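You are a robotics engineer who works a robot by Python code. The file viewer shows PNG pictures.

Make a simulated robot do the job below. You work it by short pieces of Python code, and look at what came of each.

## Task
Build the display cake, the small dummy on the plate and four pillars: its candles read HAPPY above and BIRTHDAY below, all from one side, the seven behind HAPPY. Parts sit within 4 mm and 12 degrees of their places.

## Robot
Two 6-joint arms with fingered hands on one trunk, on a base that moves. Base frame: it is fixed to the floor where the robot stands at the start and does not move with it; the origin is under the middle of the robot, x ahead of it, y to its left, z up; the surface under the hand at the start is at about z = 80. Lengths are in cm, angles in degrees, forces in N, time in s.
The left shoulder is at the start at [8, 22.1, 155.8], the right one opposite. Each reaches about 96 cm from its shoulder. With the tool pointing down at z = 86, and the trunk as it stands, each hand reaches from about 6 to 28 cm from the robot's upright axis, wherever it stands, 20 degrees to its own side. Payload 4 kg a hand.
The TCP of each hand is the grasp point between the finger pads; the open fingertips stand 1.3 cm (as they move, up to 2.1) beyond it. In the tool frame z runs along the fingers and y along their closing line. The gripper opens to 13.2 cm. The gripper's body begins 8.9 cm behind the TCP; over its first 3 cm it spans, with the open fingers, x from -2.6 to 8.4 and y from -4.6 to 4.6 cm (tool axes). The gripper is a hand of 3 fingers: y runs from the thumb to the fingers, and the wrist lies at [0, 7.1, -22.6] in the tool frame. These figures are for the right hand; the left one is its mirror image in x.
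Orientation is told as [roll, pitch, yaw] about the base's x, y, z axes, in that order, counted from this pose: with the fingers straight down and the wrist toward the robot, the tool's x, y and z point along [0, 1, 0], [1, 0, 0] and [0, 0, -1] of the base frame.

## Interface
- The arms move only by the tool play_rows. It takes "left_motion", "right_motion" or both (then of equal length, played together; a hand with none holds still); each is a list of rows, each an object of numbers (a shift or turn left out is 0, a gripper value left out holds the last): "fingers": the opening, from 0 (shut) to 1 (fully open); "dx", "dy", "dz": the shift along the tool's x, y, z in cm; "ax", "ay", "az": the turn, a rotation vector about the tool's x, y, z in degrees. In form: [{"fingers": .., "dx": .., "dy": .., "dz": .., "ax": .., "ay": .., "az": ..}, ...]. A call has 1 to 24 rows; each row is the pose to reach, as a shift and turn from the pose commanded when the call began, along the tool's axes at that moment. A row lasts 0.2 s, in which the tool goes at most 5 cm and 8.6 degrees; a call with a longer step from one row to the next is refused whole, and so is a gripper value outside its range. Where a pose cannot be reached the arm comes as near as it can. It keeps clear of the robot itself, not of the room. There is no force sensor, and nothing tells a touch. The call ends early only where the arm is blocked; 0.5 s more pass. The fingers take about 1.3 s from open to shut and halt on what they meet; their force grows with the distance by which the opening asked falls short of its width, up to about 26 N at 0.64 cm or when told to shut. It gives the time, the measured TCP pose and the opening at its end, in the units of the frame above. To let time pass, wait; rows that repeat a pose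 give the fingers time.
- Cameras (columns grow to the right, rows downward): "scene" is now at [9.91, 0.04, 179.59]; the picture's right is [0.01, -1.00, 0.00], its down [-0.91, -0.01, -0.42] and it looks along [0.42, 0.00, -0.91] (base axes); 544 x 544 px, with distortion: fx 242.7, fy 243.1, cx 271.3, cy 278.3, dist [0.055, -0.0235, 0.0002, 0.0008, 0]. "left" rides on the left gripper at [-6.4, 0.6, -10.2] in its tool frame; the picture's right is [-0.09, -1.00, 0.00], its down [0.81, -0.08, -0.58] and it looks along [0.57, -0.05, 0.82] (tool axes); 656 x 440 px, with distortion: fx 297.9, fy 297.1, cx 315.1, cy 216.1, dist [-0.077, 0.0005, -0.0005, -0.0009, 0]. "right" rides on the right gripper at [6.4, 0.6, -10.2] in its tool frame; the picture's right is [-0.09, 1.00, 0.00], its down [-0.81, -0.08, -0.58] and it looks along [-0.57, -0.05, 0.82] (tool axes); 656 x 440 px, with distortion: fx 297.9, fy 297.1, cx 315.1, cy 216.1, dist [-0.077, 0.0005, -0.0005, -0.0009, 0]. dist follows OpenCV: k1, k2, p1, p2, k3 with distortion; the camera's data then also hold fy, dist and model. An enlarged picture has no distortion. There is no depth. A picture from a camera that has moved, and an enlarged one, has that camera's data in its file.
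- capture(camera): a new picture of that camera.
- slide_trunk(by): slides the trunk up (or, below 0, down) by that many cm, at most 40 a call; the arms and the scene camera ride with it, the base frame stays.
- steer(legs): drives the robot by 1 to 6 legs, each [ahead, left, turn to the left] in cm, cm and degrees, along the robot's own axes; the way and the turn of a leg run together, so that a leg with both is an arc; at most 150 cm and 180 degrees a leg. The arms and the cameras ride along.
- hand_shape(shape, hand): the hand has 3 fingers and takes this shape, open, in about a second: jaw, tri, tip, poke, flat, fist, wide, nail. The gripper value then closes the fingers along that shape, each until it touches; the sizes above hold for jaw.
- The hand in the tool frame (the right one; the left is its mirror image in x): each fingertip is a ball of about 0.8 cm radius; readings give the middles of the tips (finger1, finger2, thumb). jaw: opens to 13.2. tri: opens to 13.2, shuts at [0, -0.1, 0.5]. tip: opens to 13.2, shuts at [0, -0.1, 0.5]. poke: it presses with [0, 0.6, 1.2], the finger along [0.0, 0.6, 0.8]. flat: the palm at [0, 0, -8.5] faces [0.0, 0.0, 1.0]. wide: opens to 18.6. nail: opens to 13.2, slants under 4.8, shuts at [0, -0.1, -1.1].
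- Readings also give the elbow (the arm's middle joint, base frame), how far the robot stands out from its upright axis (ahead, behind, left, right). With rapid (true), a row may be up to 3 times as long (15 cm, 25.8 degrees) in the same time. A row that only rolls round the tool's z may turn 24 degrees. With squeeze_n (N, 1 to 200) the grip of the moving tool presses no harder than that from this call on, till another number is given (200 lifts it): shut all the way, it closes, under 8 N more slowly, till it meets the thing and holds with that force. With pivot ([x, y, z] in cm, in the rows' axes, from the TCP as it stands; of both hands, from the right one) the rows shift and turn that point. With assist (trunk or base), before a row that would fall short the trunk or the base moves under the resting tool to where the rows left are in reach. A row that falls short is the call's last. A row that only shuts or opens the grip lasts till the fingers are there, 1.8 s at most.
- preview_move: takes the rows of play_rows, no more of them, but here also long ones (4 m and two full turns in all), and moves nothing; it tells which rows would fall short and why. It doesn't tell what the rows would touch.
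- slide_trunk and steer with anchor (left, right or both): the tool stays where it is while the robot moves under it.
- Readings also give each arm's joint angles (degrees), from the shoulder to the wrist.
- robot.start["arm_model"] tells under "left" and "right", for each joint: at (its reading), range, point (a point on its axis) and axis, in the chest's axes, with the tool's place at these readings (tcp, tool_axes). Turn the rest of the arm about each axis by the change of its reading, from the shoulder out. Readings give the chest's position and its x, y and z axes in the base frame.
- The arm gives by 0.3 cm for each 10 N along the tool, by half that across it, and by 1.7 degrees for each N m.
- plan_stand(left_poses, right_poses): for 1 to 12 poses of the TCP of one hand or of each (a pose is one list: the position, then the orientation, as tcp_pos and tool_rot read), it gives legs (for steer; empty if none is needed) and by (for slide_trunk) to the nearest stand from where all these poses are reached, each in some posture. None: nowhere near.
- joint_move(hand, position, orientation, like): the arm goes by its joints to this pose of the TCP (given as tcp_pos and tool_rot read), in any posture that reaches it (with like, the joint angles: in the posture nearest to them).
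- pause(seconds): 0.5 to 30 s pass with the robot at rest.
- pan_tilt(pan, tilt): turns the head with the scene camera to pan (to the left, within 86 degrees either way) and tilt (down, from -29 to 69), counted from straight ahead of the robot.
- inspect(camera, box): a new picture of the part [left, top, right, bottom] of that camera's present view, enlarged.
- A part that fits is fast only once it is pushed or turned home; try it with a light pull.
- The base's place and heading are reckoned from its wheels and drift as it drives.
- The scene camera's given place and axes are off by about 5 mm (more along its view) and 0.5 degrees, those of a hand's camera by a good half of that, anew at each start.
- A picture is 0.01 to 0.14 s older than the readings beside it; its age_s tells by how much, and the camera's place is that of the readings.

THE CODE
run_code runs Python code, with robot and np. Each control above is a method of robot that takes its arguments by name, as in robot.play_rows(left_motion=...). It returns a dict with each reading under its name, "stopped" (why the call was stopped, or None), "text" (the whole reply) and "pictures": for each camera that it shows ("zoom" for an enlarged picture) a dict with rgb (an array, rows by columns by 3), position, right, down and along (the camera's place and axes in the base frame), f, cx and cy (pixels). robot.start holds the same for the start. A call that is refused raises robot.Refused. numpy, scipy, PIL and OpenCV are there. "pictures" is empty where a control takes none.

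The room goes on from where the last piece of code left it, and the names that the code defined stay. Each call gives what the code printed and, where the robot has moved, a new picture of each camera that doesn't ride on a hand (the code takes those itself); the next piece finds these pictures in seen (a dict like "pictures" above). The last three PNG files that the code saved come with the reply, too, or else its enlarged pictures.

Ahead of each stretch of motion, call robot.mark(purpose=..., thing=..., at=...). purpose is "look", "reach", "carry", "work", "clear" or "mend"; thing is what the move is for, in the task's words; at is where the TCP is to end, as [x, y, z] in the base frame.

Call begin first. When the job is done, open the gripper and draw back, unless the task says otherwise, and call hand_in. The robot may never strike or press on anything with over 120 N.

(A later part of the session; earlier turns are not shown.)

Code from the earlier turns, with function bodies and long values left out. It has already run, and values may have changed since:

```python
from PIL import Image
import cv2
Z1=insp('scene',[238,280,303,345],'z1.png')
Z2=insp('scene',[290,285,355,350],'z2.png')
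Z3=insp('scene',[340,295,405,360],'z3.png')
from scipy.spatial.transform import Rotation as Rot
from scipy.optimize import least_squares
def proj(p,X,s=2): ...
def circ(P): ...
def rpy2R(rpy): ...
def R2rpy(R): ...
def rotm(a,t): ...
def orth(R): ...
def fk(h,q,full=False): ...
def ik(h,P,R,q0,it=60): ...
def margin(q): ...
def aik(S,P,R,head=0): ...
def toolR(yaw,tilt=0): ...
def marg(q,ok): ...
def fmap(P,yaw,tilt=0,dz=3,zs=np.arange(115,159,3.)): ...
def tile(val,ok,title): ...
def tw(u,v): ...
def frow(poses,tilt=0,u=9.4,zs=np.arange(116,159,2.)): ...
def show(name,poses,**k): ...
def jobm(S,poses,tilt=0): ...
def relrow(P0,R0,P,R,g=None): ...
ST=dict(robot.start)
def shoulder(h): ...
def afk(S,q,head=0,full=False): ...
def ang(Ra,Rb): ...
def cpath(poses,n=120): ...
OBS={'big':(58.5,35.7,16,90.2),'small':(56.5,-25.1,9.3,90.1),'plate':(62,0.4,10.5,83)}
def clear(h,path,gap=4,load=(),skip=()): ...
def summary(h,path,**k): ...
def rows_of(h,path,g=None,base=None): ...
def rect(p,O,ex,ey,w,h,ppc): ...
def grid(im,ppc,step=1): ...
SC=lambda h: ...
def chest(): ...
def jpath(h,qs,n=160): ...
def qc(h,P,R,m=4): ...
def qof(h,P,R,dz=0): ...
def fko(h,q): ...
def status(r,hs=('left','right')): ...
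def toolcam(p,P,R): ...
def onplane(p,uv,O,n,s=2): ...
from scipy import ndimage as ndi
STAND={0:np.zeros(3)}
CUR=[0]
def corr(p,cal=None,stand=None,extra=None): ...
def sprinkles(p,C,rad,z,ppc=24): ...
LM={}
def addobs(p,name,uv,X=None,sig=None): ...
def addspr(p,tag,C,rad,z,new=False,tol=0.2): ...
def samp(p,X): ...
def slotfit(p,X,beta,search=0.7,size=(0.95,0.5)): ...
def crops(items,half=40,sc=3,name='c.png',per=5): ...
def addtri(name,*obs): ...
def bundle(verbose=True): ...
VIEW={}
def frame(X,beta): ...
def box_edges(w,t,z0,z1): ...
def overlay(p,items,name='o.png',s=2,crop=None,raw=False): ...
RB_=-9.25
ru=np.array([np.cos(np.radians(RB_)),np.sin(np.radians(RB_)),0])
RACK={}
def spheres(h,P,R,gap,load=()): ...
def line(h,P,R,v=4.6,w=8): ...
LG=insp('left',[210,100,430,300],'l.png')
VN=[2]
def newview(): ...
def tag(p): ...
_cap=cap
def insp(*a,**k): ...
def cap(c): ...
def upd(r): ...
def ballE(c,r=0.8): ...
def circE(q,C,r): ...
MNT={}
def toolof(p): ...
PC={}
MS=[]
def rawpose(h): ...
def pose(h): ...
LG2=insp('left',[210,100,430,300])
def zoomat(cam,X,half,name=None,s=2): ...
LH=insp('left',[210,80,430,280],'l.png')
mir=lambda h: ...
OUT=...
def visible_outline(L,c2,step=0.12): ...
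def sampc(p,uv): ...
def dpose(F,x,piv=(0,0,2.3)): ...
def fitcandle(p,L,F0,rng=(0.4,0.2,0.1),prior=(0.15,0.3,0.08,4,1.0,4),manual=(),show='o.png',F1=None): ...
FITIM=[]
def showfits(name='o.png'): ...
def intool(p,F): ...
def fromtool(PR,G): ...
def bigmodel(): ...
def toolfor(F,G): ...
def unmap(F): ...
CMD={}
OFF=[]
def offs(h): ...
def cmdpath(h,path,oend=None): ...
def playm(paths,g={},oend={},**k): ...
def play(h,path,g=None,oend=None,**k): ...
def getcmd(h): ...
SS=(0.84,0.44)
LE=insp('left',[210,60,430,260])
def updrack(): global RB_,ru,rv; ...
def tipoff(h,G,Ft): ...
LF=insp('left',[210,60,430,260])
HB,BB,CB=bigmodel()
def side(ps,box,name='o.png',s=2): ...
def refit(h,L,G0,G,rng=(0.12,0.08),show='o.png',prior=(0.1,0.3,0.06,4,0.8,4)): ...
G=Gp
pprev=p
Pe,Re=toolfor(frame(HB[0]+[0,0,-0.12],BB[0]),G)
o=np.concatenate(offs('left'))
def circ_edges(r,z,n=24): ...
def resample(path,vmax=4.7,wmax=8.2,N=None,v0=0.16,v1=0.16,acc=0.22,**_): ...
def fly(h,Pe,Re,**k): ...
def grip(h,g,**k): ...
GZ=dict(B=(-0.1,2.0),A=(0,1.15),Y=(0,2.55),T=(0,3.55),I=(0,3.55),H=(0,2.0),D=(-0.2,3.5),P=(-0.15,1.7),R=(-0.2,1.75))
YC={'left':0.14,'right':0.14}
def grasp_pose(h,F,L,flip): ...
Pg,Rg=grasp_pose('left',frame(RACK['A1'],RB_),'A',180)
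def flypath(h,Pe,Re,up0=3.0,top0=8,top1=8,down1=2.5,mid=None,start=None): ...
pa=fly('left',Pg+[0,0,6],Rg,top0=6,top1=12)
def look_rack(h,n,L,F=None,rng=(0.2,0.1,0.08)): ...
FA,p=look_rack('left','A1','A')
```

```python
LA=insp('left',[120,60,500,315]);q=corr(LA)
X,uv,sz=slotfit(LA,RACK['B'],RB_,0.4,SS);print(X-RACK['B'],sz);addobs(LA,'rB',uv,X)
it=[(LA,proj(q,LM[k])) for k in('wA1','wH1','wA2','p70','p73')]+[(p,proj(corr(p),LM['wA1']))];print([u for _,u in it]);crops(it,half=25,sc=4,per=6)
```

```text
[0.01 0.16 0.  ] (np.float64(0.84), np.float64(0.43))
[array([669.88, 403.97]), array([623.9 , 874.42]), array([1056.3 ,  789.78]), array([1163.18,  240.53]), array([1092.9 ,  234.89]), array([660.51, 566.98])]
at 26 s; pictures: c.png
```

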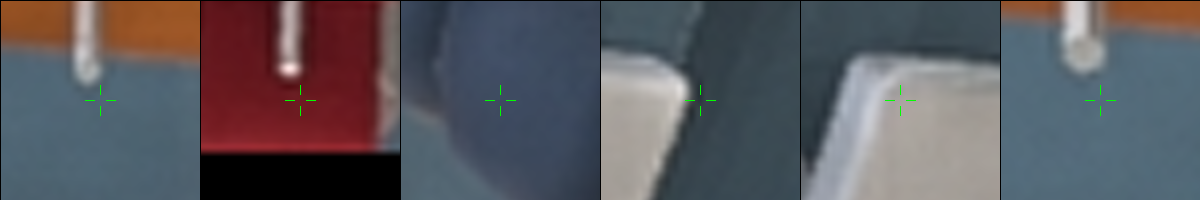

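```python
addobs(p,'wA1',(656.3,555));addobs(LA,'wH1',(621.2,866.5));addobs(LA,'p70',(1160.5,236),sig=0.002);addobs(LA,'p73',(1089,228),sig=0.002)
bundle();updrack();HB,BB,CB=bigmodel()
# plate ends of every candle in the scene pictures -> place along the row
def along_row(p,n):
    q=corr(p);q['gray']=np.asarray(p['rgb'],float).min(2);F=frame(RACK[n],RB_);w=2.2 if n=='S7' else 1.4;t=np.arange(-.3,.301,.01);o=[]
    for s in(-1,1):
        Pm=np.array([[[s*(w+a),-0.6,z] for z in(0.1,0.15,0.2)] for a in t]);pr=samp(q,F[0]+Pm@F[1].T).mean(1);g=-np.gradient(ndi.gaussian_filter1d(pr,2));o.append(t[g.argmax()])
    return round((o[1]-o[0])/2,2),round(2*w+o[0]+o[1],2)
print({n:along_row(pp,n) for pp,ns in((Z1,'T P1 Y1 I Y2'),(Z2,'A1 B H1 S7 A2'),(Z3,'D P2 R H2')) for n in ns.split()})
import inspect as _i
FA=fitcandle(p,'A',frame(RACK['A1'],RB_),rng=(0.08,0.06),prior=(0.05,0.3,0.03,2,0.3,2));showfits()
```

```text
scene [ 0.2  -0.65  0.98 -0.55 -0.08 -0.22] +- [0.17 0.18 0.24 0.09 0.1  0.05]
left [ 0.03  0.05 -0.22  0.21  0.08  0.05] +- [0.03 0.14 0.2  0.07 0.06 0.06]
right [0.26 0.18 0.44 0.16 0.02 0.14] +- [0.09 0.15 0.21 0.19 0.21 0.13]
tops [89.84 87.87] stands {}
('scene', 1):130/0.2/1.0 ('scene', 0):64/0.1/0.8 ('left', 0):33/0.4/8.0 ('left', 0):66/0.2/15.5 ('right', 0):15/0.7/1.3 ('scene', 0):18/0.1/0.2 ('right', 0):16/0.6/1.0 ('left', 1):5/0.1/0.3 ('left', 1):6/0.4/0.5 ('scene', 0):10/0.3/0.7 ('right', 0):5/0.1/0.5 ('right', 0):4/0.4/0.5 ('scene', 0):1/1.2/1.2 ('scene', 1):4/0.5/1.2 ('left', 2):1/0.2/0.2 ('left', 4):1/0.3/0.3 ('scene', 4):1/0.1/0.1 ('left', 5):80/0.1/0.4 ('scene', 5):21/0.1/0.3 ('left', 6):50/0.1/0.5 ('left', 6):1/0.1/0.1 ('left', 12):4/0.3/0.4 ('left', 12):1/0.1/0.1
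rack -9.35 6.2 zf 82.6 zb 84.22 rB [ 32.74 -21.3   82.58] A2 [-0.01  0.02 -4.92] A1 [-0.01  0.03 -4.93]
centre [58.31 35.75] r 12.77 z 91.51 angles [102.61 122.02 141.46 160.92 180.38 199.83 219.28 238.74] step 19.449653250929742
{'T': (np.float64(0.0), np.float64(2.74)), 'P1': (np.float64(-0.01), np.float64(2.76)), 'Y1': (np.float64(-0.01), np.float64(2.76)), 'I': (np.float64(0.0), np.float64(2.76)), 'Y2': (np.float64(-0.02), np.float64(2.76)), 'A1': (np.float64(-0.03), np.float64(2.83)), 'B': (np.float64(-0.09), np.float64(2.95)), 'H1': (np.float64(0.02), np.float64(2.74)), 'S7': (np.float64(-0.02), np.float64(4.51)), 'A2': (np.float64(0.0), np.float64(2.76)), 'D': (np.float64(0.03), np.float64(2.76)), 'P2': (np.float64(0.05), np.float64(2.79)), 'R': (np.float64(0.07), np.float64(2.77)), 'H2': (np.float64(0.03), np.float64(2.75))}
fit A: delta [ 0.    0.01 -0.02 -0.2   0.01 -0.65] inliers 84 / 85 tang shift [ 0.    0.   -0.02]
at 26 s; pictures: o.png
```

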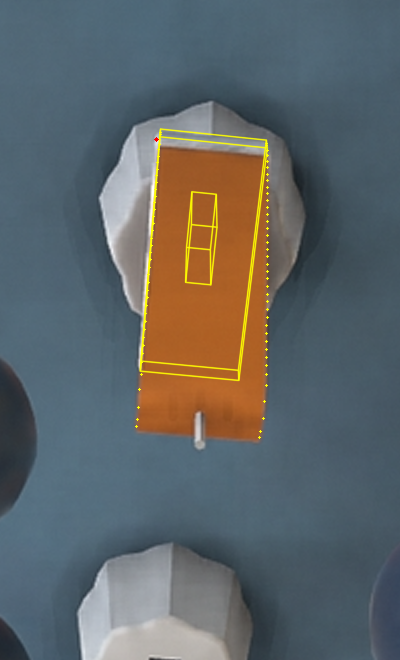

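```python
PW=dict.fromkeys(OUT,1.38);FEAT={}
def cedge(q,F,P0,dirn,rg,lum=0.45):
    t=np.arange(-rg,rg+.001,0.01);uv=proj(q,F[0]+(P0+t[:,None]*dirn)@F[1].T,1);col=np.log(sampc(q,uv)+12);col=np.c_[col-col.mean(1,keepdims=True),lum*col.mean(1)]
    g=np.linalg.norm(np.gradient(ndi.gaussian_filter1d(col,1.3,axis=0),axis=0),axis=1);g*=np.exp(-(t/rg)**2*0.7);k=g.argmax()
    if g[k]<0.008 or k<2 or k>len(t)-3: return None
    ww=np.clip(g-0.6*g[k],0,None)*(abs(np.arange(len(t))-k)<5);n=uv[-1]-uv[0];sc=np.linalg.norm(n)/(2*rg)
    return (P0,(uv*ww[:,None]).sum(0)/ww.sum(),n/np.linalg.norm(n)/sc,(t*ww).sum()/ww.sum())
def learn(p,L,F,key):
    q=corr(p);c=F[1].T@(q['position']-F[0]);poly=np.array(OUT[L],float)+[0,.3];d=poly-c[[0,2]];a=np.arctan2(d[:,0],-d[:,1]);FEAT[key]=[]
    for k in(a.argmin(),a.argmax()):
        dn=np.array([-d[k,1],0,d[k,0]]);dn/=np.linalg.norm(dn);E=[cedge(q,F,np.array([poly[k,0],y,poly[k,1]]),dn,0.35,0.1) for y in(-.45,-.35,-.25,.25,.35,.45)];t=np.median([e[3] for e in E if e])
        FEAT[key].append((np.array([poly[k,0],0,poly[k,1]])+t*dn,dn));print('  end',poly[k],'offset',round(t,2),end='')
    print()
def fitcandle(p,L,F0,rng=(0.4,0.2,0.1),prior=(0.15,0.3,0.08,4,1.0,4),show='o.png',F1=None,key=None):
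    q=corr(p);x=np.zeros(6);c=F0[1].T@(q['position']-F0[0]);V=visible_outline(L,c[[0,2]])
    if F1 is not None: x=least_squares(lambda x:np.r_[dpose(F0,x)[0]-F1[0],(dpose(F0,x)[1]-F1[1]).ravel()],x).x
    pj=lambda F,Pm:proj(q,F[0]+np.atleast_2d(Pm)@F[1].T,1).reshape(-1,2)
    for rg in rng:
        F=dpose(F0,x);M=[cedge(q,F,np.array([a,0.6*s_,z]),np.array([0,s_,0.]),rg) for a,z,k in V for s_ in(-1,1) if k==0]
        M+=[cedge(q,F,np.array([a,0.625*s_,z]),np.array([0,s_,0.]),min(rg,.12)) for a,z,k in V for s_ in(-1,1) if k==1]
        M+=[cedge(q,F,P0+[0,y,0],dn,max(rg,.15),0.1) for P0,dn in FEAT.get(key,[]) for y in(-.45,-.35,-.25,.25,.35,.45)];M=[m for m in M if m]
        Pm=np.array([m[0] for m in M]);U=np.array([m[1] for m in M]);Nn=np.array([m[2] for m in M])
        f=lambda x:np.r_[((pj(dpose(F0,x),Pm)-U)*Nn).sum(1)/0.02,x/np.array(prior)]
        def rho(z):
            o=np.array([z,np.ones_like(z),0*z]);n=len(M);o[0,:n]=np.log1p(z[:n]);o[1,:n]=1/(1+z[:n]);return o
        x=least_squares(f,least_squares(f,x,loss='soft_l1').x,loss=rho).x
    F=dpose(F0,x);e=f(x)[:len(M)]
    print(f'fit {L}: delta',x,'inliers',int((abs(e)<1.5).sum()),'/',len(M),'tang shift',F0[1].T@(F[0]+F[1]@[0,0,-1.2]-F0[0]-F0[1]@[0,0,-1.2]))
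    if show:
        im=overlay(p,[(F,box_edges(2*PW[L],1.25,0,0.3)[:12]+[(P0+[0,-.6,0],P0+[0,-.45,0]) for P0,dn in FEAT.get(key,[])]+[(P0+[0,.6,0],P0+[0,.45,0]) for P0,dn in FEAT.get(key,[])],(255,255,0))],None)
        for a,z,k in V:
            for s_ in(-1,1): cv2.circle(im,tuple(int(v) for v in np.round((pj(F,[a,.6*s_,z])[0]+.5)*2-.5)),1,(255,255,0),-1)
        for u,ee in zip(U,e):
            if abs(ee)>1.5: cv2.circle(im,tuple(int(v) for v in np.round((u+.5)*2-.5)),2,(255,0,0),-1)
        cu=(pj(F,[0,0,2.3])[0]*2).astype(int);im=im[max(0,cu[1]-340):cu[1]+330,max(0,cu[0]-170):cu[0]+170];FITIM.append(im)
    return F
def showfits(name='o.png',sc=0.75):
    H=max(i.shape[0] for i in FITIM);im=np.hstack([np.pad(i,((0,H-i.shape[0]),(0,0),(0,0))) for i in FITIM]);Image.fromarray(cv2.resize(im,None,fx=sc,fy=sc,interpolation=cv2.INTER_AREA)).save(name);FITIM.clear()
HBOX={'left':[210,60,430,280],'right':[200,60,420,280]}
def mapF(F):
    s=STAND[CUR[0]];Rz=rotm([0,0,1],np.radians(s[2]));pv=np.array([50,0,0.]);return Rz@(F[0]-pv)+pv+[s[0],s[1],0],Rz@F[1]
def mtool(p): return mapF(toolof(p))
def intool(p,F): P,R=mtool(p);return R.T@(F[0]-P),R.T@F[1]
C={}   # the candle now being handled, per hand
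def descend(h,n,L,flip,F,oend=(0.03,0,-0.1,0,0,0)):
    Pg,Rg=unmap(grasp_pose(h,F,L,flip));P,R=pose(h)
    pa=resample(cpath([(P,R),(np.r_[Pg[:2],P[2]-1],Rg),(Pg+[0,0,2],Rg),(Pg,Rg)]),v1=0.06,acc=0.12);play(h,pa,oend=oend)
    p=insp(h,HBOX[h]);F=fitcandle(p,L,frame(RACK[n],RB_),F1=F,rng=(0.15,0.08),prior=(0.01,0.3,0.01,2,0.05,2),show=None);learn(p,L,F,n)
    fitcandle(p,L,F,rng=(0.08,),key=n,prior=(.01,.01,.01,.1,.1,.1))
    G0=intool(p,F);C[h]=dict(n=n,L=L,G0=G0,G=G0,F=F,flip=flip);c=G0[0]+G0[1]@[GZ[L][0],0,0.3+GZ[L][1]];print('grip point in tool',c,'(aim',[0,YC[h],.45],')');return c
def refit(h,rng=(0.25,0.12,0.08),prior=(0.12,0.3,0.06,4,1.5,4),show='o.png'):
    c=C[h];p=insp(h,HBOX[h]);F=fitcandle(p,c['L'],fromtool(mtool(p),c['G0']),F1=fromtool(mtool(p),c['G']),rng=rng,prior=prior,show=show,key=c['n']);c['G']=intool(p,F);c['p']=p;return F
FITIM.clear()
FA=(np.array(RACK['A1'])+ru*0.01,FA[1])
c=descend('left','A1','A',180,frame(RACK['A1'],RB_));showfits()
```

```text
left at [ 33.75 -15.2   84.62] [  0.1  -0.2 170.8] gap 2.75 err [-0.14  0.    0.12] [-0.07  0.24  0.15] off [-0.11  0.    0.02] t 27.8 chest z 151.16
fit A: delta [ 0.   -0.07 -0.01 -0.09 -0.    0.19] inliers 73 / 74 tang shift [ 0.   -0.07 -0.01]
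  end [-1.4  0.3] offset 0.21  end [0.33 4.1 ] offset 0.12
fit A: delta [ 0. -0. -0. -0. -0. -0.] inliers 85 / 86 tang shift [ 0. -0. -0.]
grip point in tool [-0.02  0.07  0.58] (aim [0, 0.14, 0.45] )
at 28 s; pictures: scene, o.png
```

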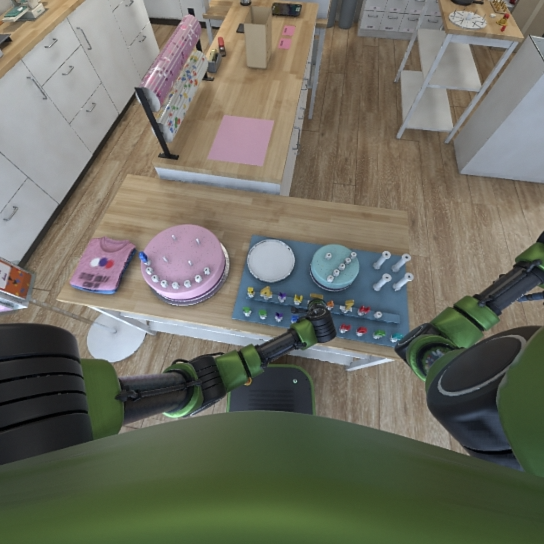

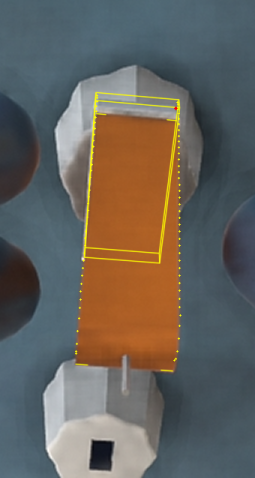

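```python
for k in range(2):
    p=insp('left',HBOX['left']);X,uv,sz=slotfit(p,RACK['B'],RB_,0.4,SS);print(X-RACK['B'],sz,p['position'],p['age_s'],uv)
print(rawpose('left')[0],pose('left')[0],CMD['left'][0],ST['left_joint angles'],ST['chest position'],ST['chest axes'])
X,uv,sz=slotfit(LA,RACK['B'],RB_,0.4,SS);print(X-RACK['B'],sz)
print({k:v for k,v in VIEW.items() if k[0]=='left'})
```

```text
[-0.07 -0.06  0.  ] (np.float64(0.84), np.float64(0.44)) [34.21 -8.75 94.77] 0.038 [589.7 858. ]
[-0.07 -0.06  0.  ] (np.float64(0.84), np.float64(0.44)) [34.21 -8.75 94.77] 0.038 [589.7 858. ]
[ 33.69 -15.14  84.76] [ 33.75 -15.2   84.62] [ 33.86 -15.2   84.6 ] [-62.6, 4.6, 0.0, 80.1, -35.1, -63.0, -116.4] [0.2, -0.14, 151.16] [[1.0, 0.0, -0.0016], [0.0, 1.0, 0.0018], [0.0016, -0.0018, 1.0]]
[0.01 0.03 0.  ] (np.float64(0.84), np.float64(0.44))
{('left', 0): array([-0.02,  0.01, -0.01,  0.02, -0.03,  0.01]), ('left', 1): array([ 0.01,  0.  ,  0.01, -0.01,  0.03,  0.  ]), ('left', 2): array([ 0.01, -0.  ,  0.  ,  0.  ,  0.01, -0.  ]), ('left', 4): array([-0.01, -0.  , -0.  ,  0.  , -0.02, -0.  ]), ('left', 5): array([ 0.01, -0.01,  0.04, -0.01,  0.05, -0.01]), ('left', 6): array([-0.01, -0.01, -0.04,  0.01, -0.04,  0.01]), ('left', 12): array([ 0.  ,  0.01, -0.  , -0.01,  0.01, -0.01])}
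at 28 s; pictures: 112_zoom.png, 113_zoom.png
```

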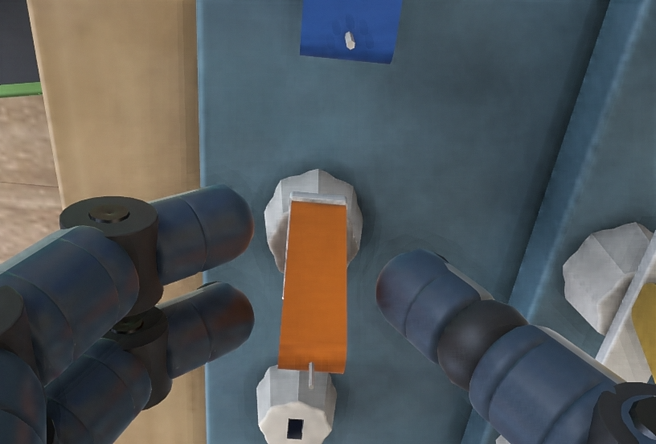

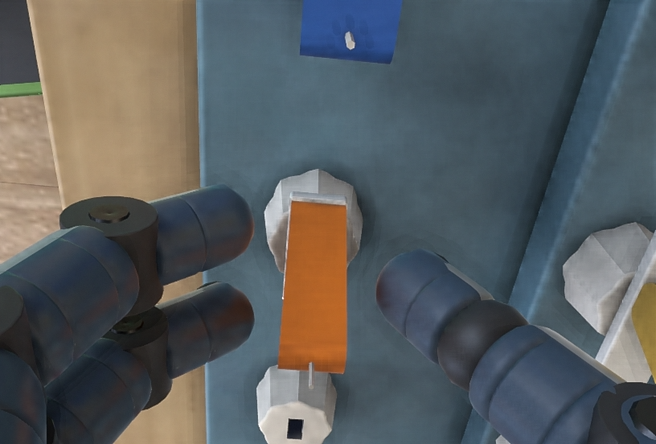

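```python
Xh=slotfit(LH,RACK['B'],RB_,0.4,SS)[0];F=frame(Xh,RB_);q=corr(LH)
T=[grid(rect(q,Xh+[0,0,z],F[1][:,0],F[1][:,1],3.2,3.2,120),120,0.5) for z in(0,-1.6)]
Xh2=slotfit(LF,HB[1],BB[1],0.4,SS)[0];F=frame(Xh2,BB[1]);T.append(grid(rect(corr(LF),Xh2,F[1][:,0],F[1][:,1],3.2,3.2,120),120,0.5))
Image.fromarray(np.hstack(T)).save('o.png')
F=frame(Xh,RB_)
for z,r0,angs in((-1.6,1.25,range(-60,61,5)),(0,1.08,range(100,261,5))):
    print(z,[(a,round(r0+(cedge(q,F,np.array([r0*np.cos(np.radians(a)),r0*np.sin(np.radians(a)),z]),np.array([np.cos(np.radians(a)),np.sin(np.radians(a)),0]),0.25) or [0]*4)[3],2).__float__()) for a in angs])
```

```text
-1.6 [(-60, 1.24), (-55, 1.27), (-50, 1.3), (-45, 1.34), (-40, 1.32), (-35, 1.29), (-30, 1.26), (-25, 1.24), (-20, 1.23), (-15, 1.26), (-10, 1.3), (-5, 1.32), (0, 1.35), (5, 1.32), (10, 1.29), (15, 1.26), (20, 1.24), (25, 1.24), (30, 1.26), (35, 1.29), (40, 1.31), (45, 1.33), (50, 1.3), (55, 1.28), (60, 1.24)]
0 [(100, 1.06), (105, 1.03), (110, 1.01), (115, 1.02), (120, 1.04), (125, 1.06), (130, 1.08), (135, 1.09), (140, 1.07), (145, 1.04), (150, 1.02), (155, 1.0), (160, 1.08), (165, 1.01), (170, 1.29), (175, 1.27), (180, 1.28), (185, 1.28), (190, 1.04), (195, 1.02), (200, 1.0), (205, 1.0), (210, 1.03), (215, 1.05), (220, 1.07), (225, 1.1), (230, 1.08), (235, 1.06), (240, 1.05), (245, 1.02), (250, 1.01), (255, 1.03), (260, 1.06)]
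at 28 s; pictures: o.png
```

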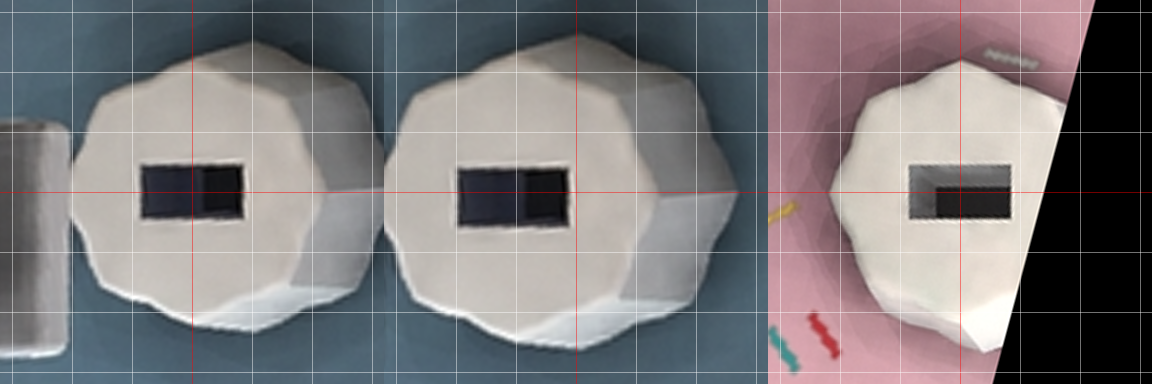

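```python
def holderfit(p,X,beta,rg=(0.3,0.15,0.08),span=75):
    q=corr(p);F=frame(X,beta);c=F[1].T@(q['position']-F[0]);a0=np.degrees(np.arctan2(c[1],c[0]));x=np.zeros(2)
    A=np.arange(round((a0-span)/4.5),round((a0+span)/4.5)+1)*4.5;d=np.abs((A+22.5)%45-22.5);r=1.345-0.12*d/22.5;U=np.c_[np.cos(np.radians(A)),np.sin(np.radians(A)),0*A]
    for g in rg:
        Fx=(F[0]+F[1]@np.r_[x,0],F[1]);E=[(u,cedge(q,Fx,u*rr+[0,0,-1.6],u,g,0.6)) for u,rr in zip(U,r)];E=[(u[:2],e[3]) for u,e in E if e]
        u=np.array([e[0] for e in E]);t=np.array([e[1] for e in E]);s=least_squares(lambda y:np.r_[(u@y[:2]+y[2]-t)/0.015,y[2]/0.008],np.zeros(3),loss='cauchy');x=x+s.x[:2]
    return F[1]@np.r_[x,0],int((abs(s.fun[:-1])<1.5).sum()),len(A)
print('LH empty',holderfit(LH,Xh,RB_))
for nm,pp,X,b in(('LG',LG,RACK['B'],RB_),('LG2',LG2,RACK['B'],RB_),('LA',LA,RACK['A1'],RB_),('now',p,RACK['A1'],RB_),('LE',LE,HB[0],BB[0]),('LF',LF,HB[0],BB[0]),('prev',pprev,HB[0],BB[0])): print(nm,holderfit(pp,X,b))
print('offs',[o[2][:3].round(2).tolist() for o in OFF]);print(np.array(MS)[:,:3].T)
```

```text
LH empty (array([-0.  , -0.03,  0.  ]), 35, 35)
LG (array([ 0.03, -0.11,  0.  ]), 34, 34)
LG2 (array([ 0.02, -0.1 ,  0.  ]), 34, 34)
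LA (array([0.01, 0.04, 0.  ]), 35, 35)
now (array([-0.09, -0.03,  0.  ]), 35, 35)
LE (array([-0.02, -0.01,  0.  ]), 34, 34)
LF (array([-0.03,  0.01,  0.  ]), 34, 34)
prev (array([-0.01,  0.12,  0.  ]), 34, 34)
offs [[0.0, 0.08, 0.1], [0.07, 0.04, -0.18], [0.13, 0.01, -0.06], [0.06, 0.1, 0.09], [0.01, 0.18, 0.04], [0.05, 0.09, 0.23], [-0.04, 0.09, -0.04], [-0.11, 0.0, 0.02]]
[[ 0.06  0.07  0.13 -0.29  0.11  0.18  0.1   0.05  0.12  0.06  0.15  0.03  0.05]
 [-0.02 -0.01 -0.11  0.06 -0.05  0.02 -0.   -0.01  0.11  0.04  0.04 -0.01  0.07]
 [-0.1  -0.1  -0.03  0.1  -0.02 -0.25 -0.11  0.03 -0.01 -0.03 -0.11 -0.11 -0.14]]
at 28 s; pictures: none, as the robot has not moved
```

```python
def pose(h):
    if PC.get(h,(None,))[0]!=VN[0]:
        p=_cap(h);Pc,Rc=toolof(p);Pt,Rt=rawpose(h);P0,R0_=CMD[h];rv_=lambda R:Rot.from_matrix(R@R0_.T).as_rotvec()
        d=(Pc+Pt)/2-P0;a=(rv_(Rc)+rv_(Rt))/2;w=0.55 if np.linalg.norm(d)<0.25 else 0.9
        PC[h]=(VN[0],(P0+w*d,Rot.from_rotvec(w*a).as_matrix()@R0_),np.r_[d,np.degrees(a)])
    return PC[h][1][0].copy(),PC[h][1][1].copy()
def tag(p):
    p['view']=(p['cam'],VN[0]);p['stand']=CUR[0]
    if p['cam']!='scene':
        P,R=pose(p['cam']);t,M=MNT[p['cam']];Rc=R@M;p.update(position=P+R@t,right=Rc[:,0],down=Rc[:,1],along=Rc[:,2])
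    return p
PC.clear()
def playm(paths,g={},**k):
    n=len(next(iter(paths.values())));gs={h:(list(g[h]) if isinstance(g.get(h),(list,np.ndarray)) else [g.get(h)]*n) for h in paths};ok=True
    m=int(np.ceil(n/np.ceil(n/24)))
    for i in range(0,n,m):
        r=upd(robot.play_rows(**{h+'_motion':rows_of(h,paths[h][i:i+m],gs[h][i:i+m],CMD[h]) for h in paths},**k))
        for h in paths: CMD[h]=paths[h][i:i+m][-1]
        if r.get('stopped') or any('short' in x for x in r):
            print('!!',r['text']);[getcmd(h) for h in paths];raise RuntimeError('stopped or short')
    for h in paths:
        P,R=pose(h);print(h,'at',P,R2rpy(R).round(1),'gap',ST[h+'_finger_gap'],'read-cmd',PC[h][2],'t',ST['t'],'chest z',ST['chest position'][2])
    return r
def play(h,path,g=None,**k): return playm({h:path},{h:g},**k)
def flypath(h,Pe,Re,up0=3.0,top0=8,top1=8,down1=2.5,mid=None,start=None):
    P,R=start or CMD[h];Pu=P+[0,0,up0];Pe=np.array(Pe,float);Pd=Pe+[0,0,down1]
    qs=[qof(h,Pu,R),qc(h,Pu+[0,0,top0],R)]+(mid or [])+[qc(h,Pd+[0,0,top1],Re),qof(h,Pd,Re)]
    return (cpath([(P,R),(Pu,R)],12) if up0 else [])+jpath(h,qs)+(cpath([(Pd,Re),(Pe,Re)],12) if down1 else [])
def reference(h,n,L,flip):
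    p=insp(h,HBOX[h]);d,k,m=holderfit(p,RACK[n],RB_);print('holder',d,k,m)
    F=fitcandle(p,L,frame(RACK[n]+d,RB_),rng=(0.15,0.08),prior=(0.01,0.1,0.01,2,0.05,2),show=None);learn(p,L,F,n)
    fitcandle(p,L,F,rng=(0.08,),key=n,prior=(.01,.01,.01,.1,.1,.1))
    G0=intool(p,F);C[h]=dict(n=n,L=L,G0=G0,G=G0,F=F,flip=flip);c=G0[0]+G0[1]@[GZ[L][0],0,0.3+GZ[L][1]];print('grip point in tool',c,'(aim',[0,YC[h],.45],')');return c
def descend(h,n,L,flip):
    p=zoomat(h,RACK[n],70);d,k,m=holderfit(p,RACK[n],RB_,rg=(0.5,0.25,0.1));print('holder from above',d,k,m);assert k>0.7*m
    Pg,Rg=unmap(grasp_pose(h,frame(RACK[n]+d,RB_),L,flip));P,R=CMD[h];Pg[:2]-=(pose(h)[0]-P)[:2]
    play(h,resample(cpath([(P,R),(np.r_[Pg[:2],P[2]-1],Rg),(Pg+[0,0,2],Rg),(Pg,Rg)]),v1=0.06,acc=0.12));return reference(h,n,L,flip)
reference('left','A1','A',180)
grip('left',0.0,squeeze_n=15);refit('left');showfits()
```

```text
holder [-0.05 -0.03  0.  ] 35 35
fit A: delta [ 0.    0.01 -0.    0.06 -0.    0.14] inliers 74 / 76 tang shift [ 0.    0.01 -0.  ]
  end [-1.4  0.3] offset 0.17  end [0.33 4.1 ] offset 0.09
fit A: delta [ 0.  0. -0.  0. -0. -0.] inliers 86 / 88 tang shift [ 0.  0. -0.]
grip point in tool [0.04 0.07 0.6 ] (aim [0, 0.14, 0.45] )
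left gap 1.04 [[-1.12, 1.23, 0.48], [1.18, 1.21, 0.51], [0.02, -1.23, 0.23]]
fit A: delta [ 0.03 -0.    0.09  1.62  0.19 -0.48] inliers 80 / 85 tang shift [0.02 0.1  0.09]
at 30 s; pictures: scene, o.png
```

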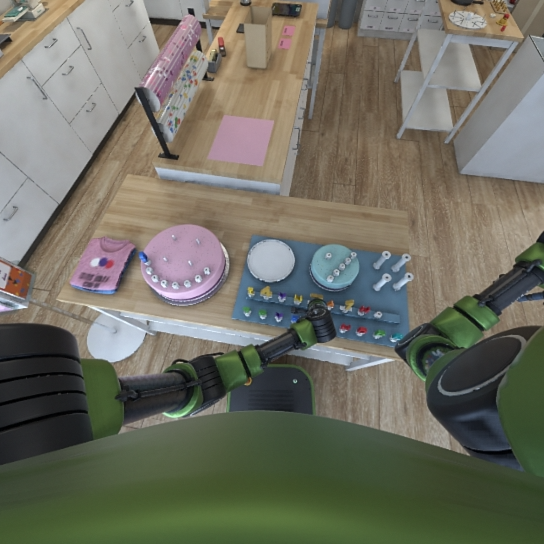

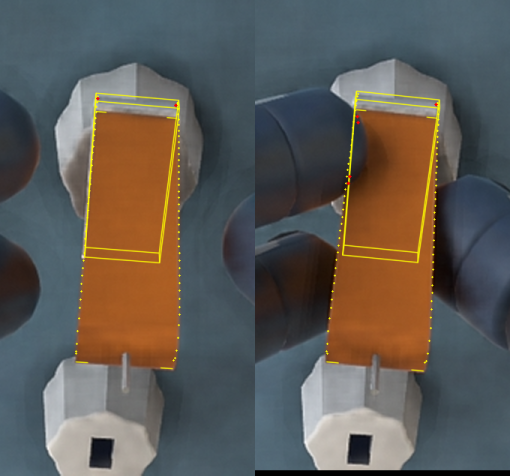

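```python
def load_of(h):
    G=C[h]['G'];w=PW[C[h]['L']];return [(G[0]+G[1]@np.array(c),r) for c,r in(((0,0,-1.2),.35),((w-.4,0,.3),.5),((.4-w,0,.3),.5))]
def carry(h,X,beta,skip=(),go=True,thing=None,**k):
    c=C[h];c['T']=(np.array(X,float),beta);Pe,Re=unmap(toolfor(frame(np.array(X)+[0,0,2.1],beta),c['G']));k={**dict(up0=3,top0=8,top1=8,down1=3.5),**k}
    pa=resample(flypath(h,Pe,Re,**k),v0=0.1,v1=0.1);summary(h,pa,gap=1,load=load_of(h),skip=(c['n'],)+tuple(skip))
    if go:
        robot.mark(purpose='carry',thing=thing or 'candle '+c['L'],at=(Pe-[0,0,2.1]).round(1).tolist());play(h,pa);OBS.pop(c['n'],None);return align(h)
    return pa
def align(h,rg=(0.4,0.2,0.08),**k):
    c=C[h];F=refit(h,**k);X,b=c['T'];d,k,m=holderfit(c['p'],X,b,rg=rg);Ft=frame(X+d,b);c['Ft']=Ft
    e=Ft[1].T@(F[0]+F[1]@[0,0,-1.3]-Ft[0]);print('holder',d,k,m,'| tang off',e[:2],'plate over holder',round(F[0][2]-X[2],2),'turn',Rot.from_matrix(Ft[1].T@F[1]).as_rotvec(degrees=True));return e
def target(h,z):
    "commanded pose that puts the candle z above its seat, from the last picture"
    c=C[h];Pe,Re=unmap(toolfor((c['Ft'][0]+[0,0,z],c['Ft'][1]),c['G']));P,R=pose(h);P0,R0_=CMD[h]
    return Pe+(P0-P)*[1,1,0],R0_@R.T@Re
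carry('left',HB[6],BB[6],skip=('bh6',));showfits()
```

```text
left 17 rows; clearance [-0.5, -0.5, 1.4, 1.2, 1.6, 3.3, 3.3, 3.4, 5.3, 8.4, 10.4, 8.3, 6.7, 6.0, 4.1, 2.8, 1.9] min (-0.5, 'S7', 5) joint margin 26.0
left at [48.47 27.76 95.49] [   0.2   -1.8 -140.4] gap 1.01 read-cmd [ 0.05 -0.   -0.14  0.1   0.03 -0.09] t 33.4 chest z 151.45
fit A: delta [ 0.05 -0.02  0.08  4.65 -0.89 -0.69] inliers 79 / 89 tang shift [0.1  0.26 0.09]
holder [-0.06 -0.02  0.  ] 32 34 | tang off [0.12 0.25] plate over holder 2.01 turn [ 3.06 -1.01 -0.25]
at 33 s; pictures: scene, o.png
```

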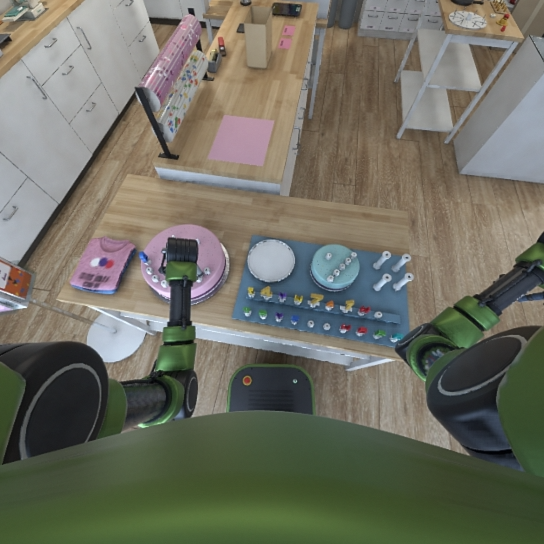

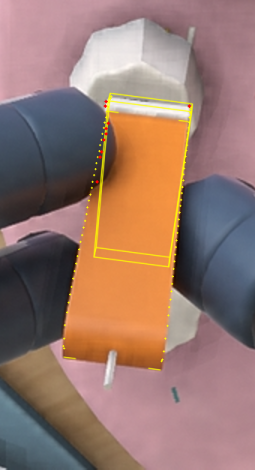

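```python
play('left',[target('left',1.8)]);align('left',rng=(0.15,0.08));showfits()
```

```text
left at [48.35 27.77 95.16] [  -0.9   -4.8 -139.9] gap 0.98 read-cmd [ 0.01  0.03 -0.21  0.17  0.01  0.24] t 34.2 chest z 151.45
fit A: delta [ 0.04 -0.    0.08  4.45 -1.   -0.31] inliers 76 / 89 tang shift [0.1  0.27 0.09]
holder [-0.08 -0.09  0.  ] 32 34 | tang off [-0.06  0.06] plate over holder 1.69 turn [-0.17 -0.08  0.57]
at 34 s; pictures: scene, o.png
```

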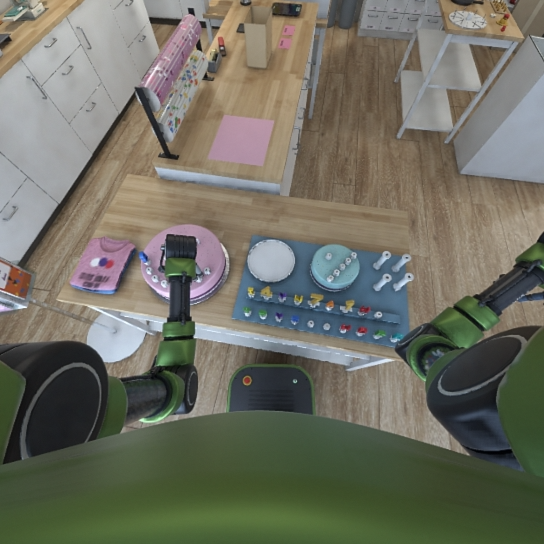

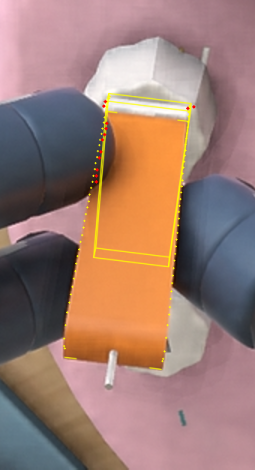

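```python
def insert(h,press=0.12):
    c=C[h];G=c['G'];z0=CMD[h][0][2]-target(h,0)[0][2]
    play(h,[target(h,z) for z in(min(z0,1.75)-0.1,1.35,1.05,0.8)])
    e=align(h,rng=(0.2,0.1,0.08),prior=(0.15,0.3,0.25,5,1.5,4));F=fromtool(mtool(c['p']),G);F2=fromtool(mtool(c['p']),c['G']);sl=F[1].T@(F2[0]-F[0]);print('shift in hand',sl,round(ang(F[1],F2[1]),1))
    if np.linalg.norm(sl)>0.25 or ang(F[1],F2[1])>4 or PC[h][2][2]>0.3: print('NOT SURE - stop');return False
    c['G']=G;P,R=CMD[h];z=0.8;play(h,[(P-[0,0,d],R) for d in(0.35,0.65,0.8+press)])
    align(h,rng=(0.2,0.1,0.08),prior=(0.15,0.3,0.25,5,1.5,4));return True
insert('left');showfits()
```

```text
left at [48.4  27.63 94.28] [  -1.    -4.7 -140.6] gap 0.91 read-cmd [ 0.13 -0.05  0.01  0.13  0.1  -0.06] t 35.7 chest z 151.45
fit A: delta [-0.    0.07  0.16  4.25 -0.27  0.29] inliers 76 / 84 tang shift [0.01 0.33 0.17]
holder [-0.03 -0.01  0.  ] 31 34 | tang off [0.01 0.  ] plate over holder 0.88 turn [-0.24  0.77  0.4 ]
shift in hand [-0.08  0.07  0.08] 1.0
left at [48.36 27.63 93.44] [  -1.    -4.7 -140.7] gap 0.94 read-cmd [ 0.05 -0.07  0.16  0.11  0.13 -0.1 ] t 36.6 chest z 151.45
fit A: delta [-0.03  0.08  0.19  3.67 -1.28  0.21] inliers 78 / 86 tang shift [0.05 0.3  0.2 ]
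holder [-0.08 -0.08  0.  ] 31 34 | tang off [0.01 0.01] plate over holder 0.07 turn [-0.85 -0.24  0.35]
at 37 s; pictures: scene, o.png
```

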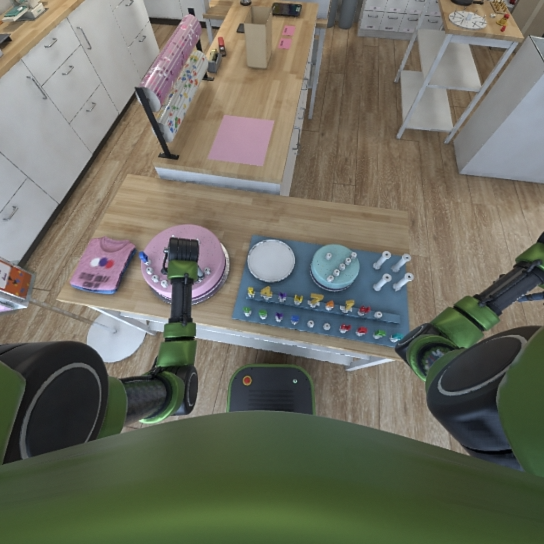

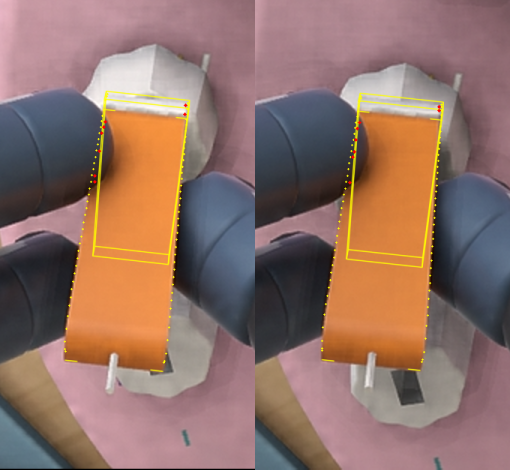

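```python
YC={'left':0.08,'right':0.08}
def grasp_pose(h,F,L,flip):
    gx,gz=GZ[L];R=F[1]@toolR(90+flip)@rotm([1,0,0],np.radians(-3.3));return F[0]+F[1]@[gx,0,0.3+gz]-R@[0,YC[h],0.45],R
def release(h,name):
    c=C[h];X,b=c['T'];robot.mark(purpose='clear',thing='candle '+c['L'],at=(CMD[h][0]+[0,0,4]).round(1).tolist());grip(h,0.2)
    OBS[name]=(X[0],X[1],1.4,X[2]+4.9)
def approach(h,n,L,flip,skip=(),go=True,**k):
    Pg,Rg=unmap(grasp_pose(h,frame(RACK[n],RB_),L,flip));k={**dict(top0=6,top1=9),**k};pa=resample(flypath(h,Pg+[0,0,max(4.2,6.6-GZ[L][1])],Rg,**k));summary(h,pa,gap=2.7,skip=skip)
    if go: robot.mark(purpose='reach',thing='candle '+L,at=Pg.round(1).tolist());play(h,pa,0.2);return descend(h,n,L,flip)
    return pa
release('left','bh6');c=approach('left','Y1','Y',180,skip=('bh6',))
if abs(c[0])<0.15 and abs(c[1]-0.08)<0.15: grip('left',0.0,squeeze_n=15);refit('left')
showfits()
```

```text
left gap 2.8 [[-1.27, 2.14, 0.49], [1.21, 2.0, 0.5], [0.02, -2.2, 0.42]]
left 13 rows; clearance [2.7, 4.4, 5.7, 6.8, 9.1, 9.5, 7.3, 6.0, 4.8, 4.5, 4.3, 2.6, 1.4] min (1.4, 'Y1', 2) joint margin 26.0
left at [35.82 -2.88 90.16] [ -0.1  -3.3 170.8] gap 2.8 read-cmd [-0.1   0.14  0.12  0.09 -0.09  0.24] t 41.1 chest z 151.33
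holder from above [-0.12 -0.06  0.  ] 35 35
left at [35.78 -3.08 85.83] [ -0.1  -3.3 170.7] gap 2.8 read-cmd [-0.04  0.04 -0.11  0.09 -0.09  0.18] t 42.4 chest z 151.33
holder [-0.06 -0.07  0.  ] 35 35
fit Y: delta [-0.    0.01  0.   -0.06 -0.   -0.05] inliers 83 / 116 tang shift [-0.    0.01  0.  ]
  end [-0.35  0.3 ] offset 0.16  end [1.3  4.25] offset 0.27
fit Y: delta [ 0.  0.  0.  0. -0. -0.] inliers 93 / 127 tang shift [0. 0. 0.]
grip point in tool [-0.06  0.05  0.38] (aim [0, 0.08, 0.45] )
left gap 0.7 [[-1.18, 1.0, 0.49], [1.18, 1.02, 0.47], [-0.02, -1.21, 0.38]]
fit Y: delta [ 0.   -0.01  0.03 -0.37 -1.86 -3.71] inliers 79 / 104 tang shift [ 0.11 -0.03  0.04]
at 44 s; pictures: scene, o.png
```

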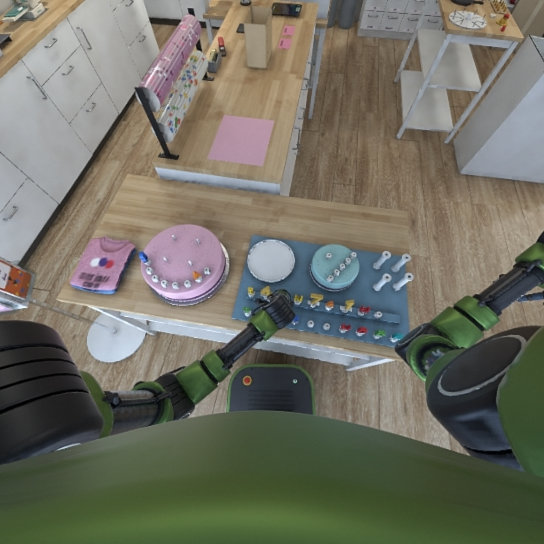

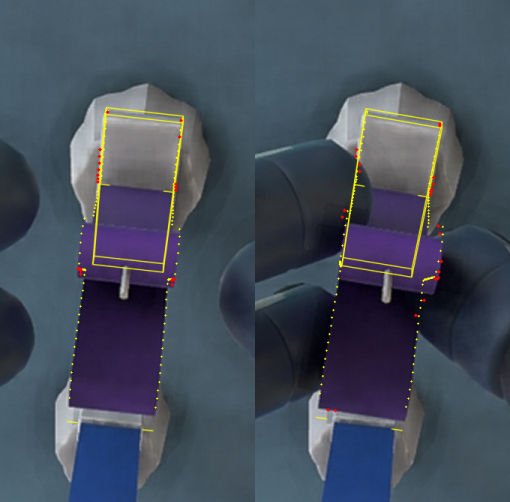

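```python
P0,dn=FEAT['Y1'][1];FEAT['Y1'][1]=(P0-0.19*dn,dn)
def learn(p,L,F,key):
    q=corr(p);c=F[1].T@(q['position']-F[0]);poly=np.array(OUT[L],float)+[0,.3];d=poly-c[[0,2]];a=np.arctan2(d[:,0],-d[:,1]);FEAT[key]=[];t=np.arange(-.45,.451,.01);REFP[key]=(p,F)
    for k,sg in((a.argmin(),-1),(a.argmax(),1)):
        dn=np.array([-d[k,1],0,d[k,0]]);dn*=sg/np.linalg.norm(dn);P0=np.array([poly[k,0],0,poly[k,1]])
        col=np.mean([np.log(sampc(q,proj(q,F[0]+(P0+[0,y,0]+t[:,None]*dn)@F[1].T,1))+12) for y in(-.45,-.35,-.25,.25,.35,.45)],0);col-=col.mean(1,keepdims=True)
        g=np.linalg.norm(np.gradient(ndi.gaussian_filter1d(col,1.5,axis=0),axis=0),axis=1);pk=[i for i in range(2,len(t)-2) if g[i]>=g[i-1] and g[i]>g[i+1] and g[i]>0.35*g.max()]
        P1=P0+t[pk[0]]*dn;E=[cedge(q,F,P1+[0,y,0],dn,0.08,0.1) for y in(-.45,-.35,-.25,.25,.35,.45)];tt=np.median([e[3] for e in E if e] or [0])
        FEAT[key].append((P1+tt*dn,dn));print('  end',poly[k],'outward',round(t[pk[0]]+tt,2),end='')
    print()
REFP={}
refit('left',rng=(0.12,0.08));
carry('left',HB[7],BB[7],skip=('bh7',));showfits()
```

```text
fit Y: delta [ 0.02 -0.01  0.08 -0.41 -0.72 -3.83] inliers 85 / 105 tang shift [ 0.06 -0.04  0.08]
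left 15 rows; clearance [1.0, 2.7, 3.2, 2.4, -0.0, 1.7, 4.6, 7.4, 9.8, 8.5, 5.8, 3.4, 1.5, 1.5, 1.5] min (-0.0, 'N4', 11) joint margin 19.0
left at [51.78 24.87 96.84] [  -0.7   -2.8 -117.2] gap 0.54 read-cmd [ 0.03 -0.01  0.13 -0.13  0.04  0.02] t 47.7 chest z 151.38
fit Y: delta [ 0.05 -0.03 -0.01  0.35 -2.76 -7.73] inliers 56 / 83 tang shift [ 0.22 -0.02 -0.01]
holder [-0.09  0.    0.  ] 35 35 | tang off [0.25 0.08] plate over holder 2.09 turn [ 0.73 -2.02 -3.9 ]
at 48 s; pictures: scene, o.png
```

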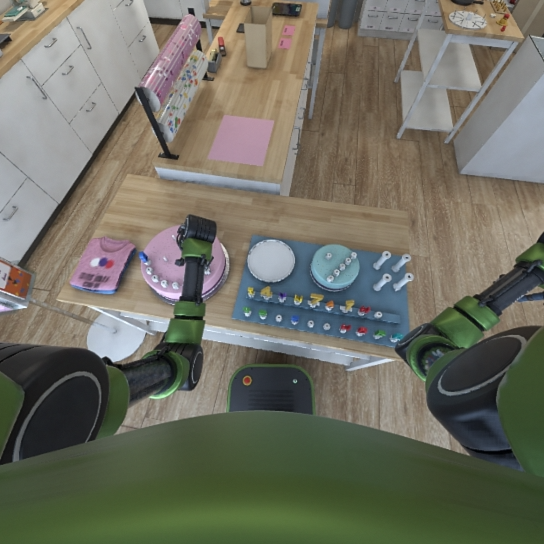

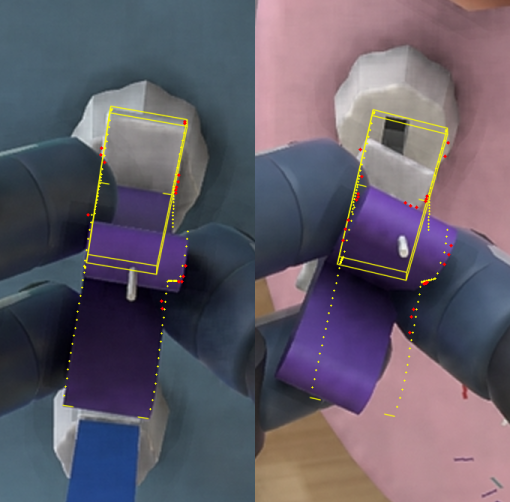

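```python
pY=insp('left',[250,110,400,260],'l.png');S2_=zoomat('scene',RACK['N4']+[0,0,3],25,'s.png',1)
print(ST['left_fingertips'])
```

```text
[[-1.19, 1.12, 0.57], [1.21, 0.54, 0.38], [-0.02, -0.9, 0.36]]
at 48 s; pictures: l.png, s.png
```

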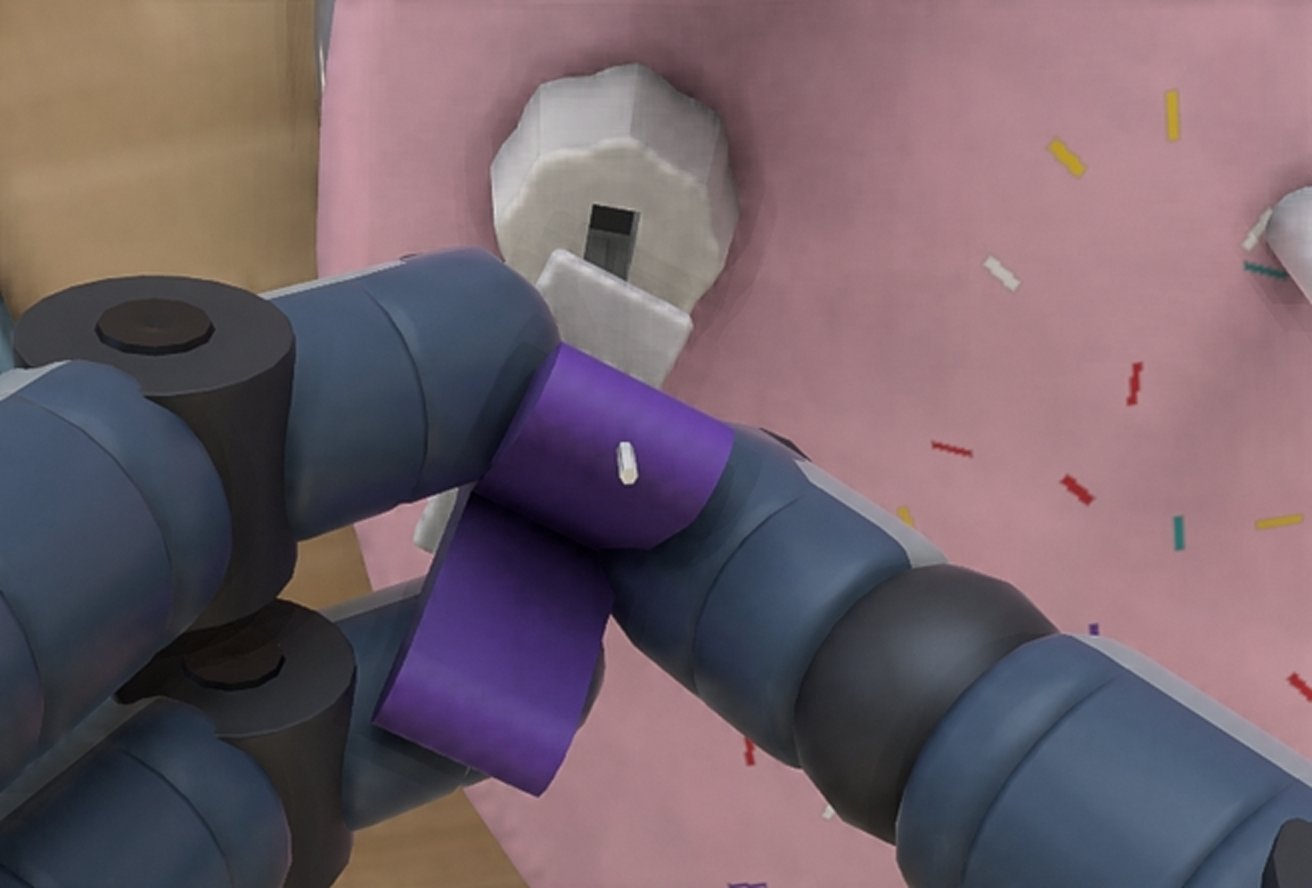

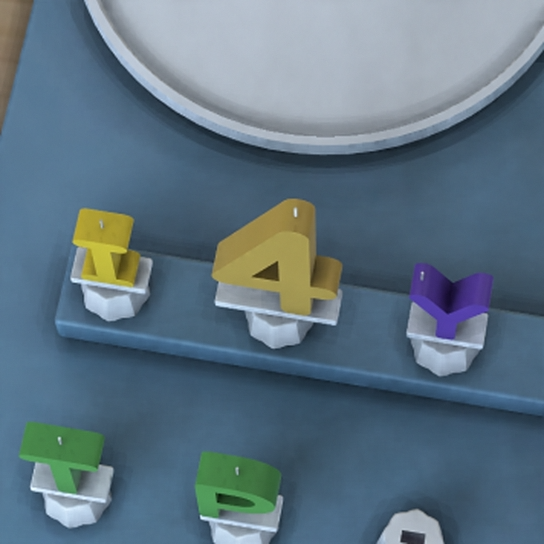

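```python
def arc(c,a0,a1,r=0.35,n=6): return [(c[0]+r*np.cos(a),c[1]+r*np.sin(a)) for a in np.radians(np.linspace(a0,a1,n))]
OUT['Y']=mir([(.35,0),(.35,1.85)]+arc((1.03,3.65),-30,150,n=9)+[(0.005,2.55)])
def ptsfit(p,F0,pts,tang,x0,prior=(1,1,1,30,30,30)):
    q=corr(p)
    def f(x):
        F=dpose(F0,x);c=F[1].T@(q['position']-F[0]);r=[(proj(q,F[0]+F[1]@np.array(P3))-uv)/w for P3,uv,w in pts]
        for (cx,cz,rr),sg,y,uv,w in tang:
            d=np.array([cx-c[0],cz-c[2]]);D=np.linalg.norm(d);d/=D;n=np.array([-d[1],d[0]])*sg;t=np.array([cx,cz])+rr*(n*np.sqrt(1-(rr/D)**2)-d*rr/D)
            r.append((proj(q,F[0]+F[1]@[t[0],y,t[1]])-uv)/w)
        return np.concatenate(r+[x/np.array(prior)])
    s=least_squares(f,x0);sd=np.sqrt(np.diag(np.linalg.inv(s.jac.T@s.jac)));print('x',s.x,'sd',sd,'res',s.fun[:-6]);return dpose(F0,s.x)
F0=fromtool(mtool(pY),C['left']['G0'])
FY=ptsfit(pY,F0,[((-1.38,-.625,.27),(555,248),3),((-1.38,.625,.27),(695,320),3),((1.38,-.625,.15),(412,546),5),((-1.03,0,4.92),(628,477),3),((-1.03,0,4.3),(625,449),4)],
 [((-1.03,3.95,.35),-1,-.6,(562,343),2),((-1.03,3.95,.35),-1,.6,(735,428),2),((1.03,3.95,.35),1,-.6,(373,719),2),((1.03,3.95,.35),1,.6,(540,796),2)],np.array([0,0,0,0,-15,-20.]))
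def letterE(L): 
    o=np.array(OUT[L])+[0,.3];return [((a[0],y,a[1]),(b[0],y,b[1])) for y in(-.6,.6) for a,b in zip(o,np.roll(o,-1,0))]
a=overlay(pY,[(FY,box_edges(2.76,1.25,0,.3)+letterE('Y')+[((-1.03,0,4.3),(-1.03,0,4.92))],(255,255,0))],crop=(330,150,830,850))
```

```text
x [  0.    -0.28   0.46  -0.36 -14.61 -21.25] sd [0.02 0.01 0.04 0.25 0.25 0.24] res [ 0.69  0.88 -0.45  0.16  0.3  -1.52  0.67  0.45  0.17  0.34 -0.1  -0.9  -0.51 -0.26  0.12  0.98 -0.31 -0.4 ]
at 48 s; pictures: o.png
```

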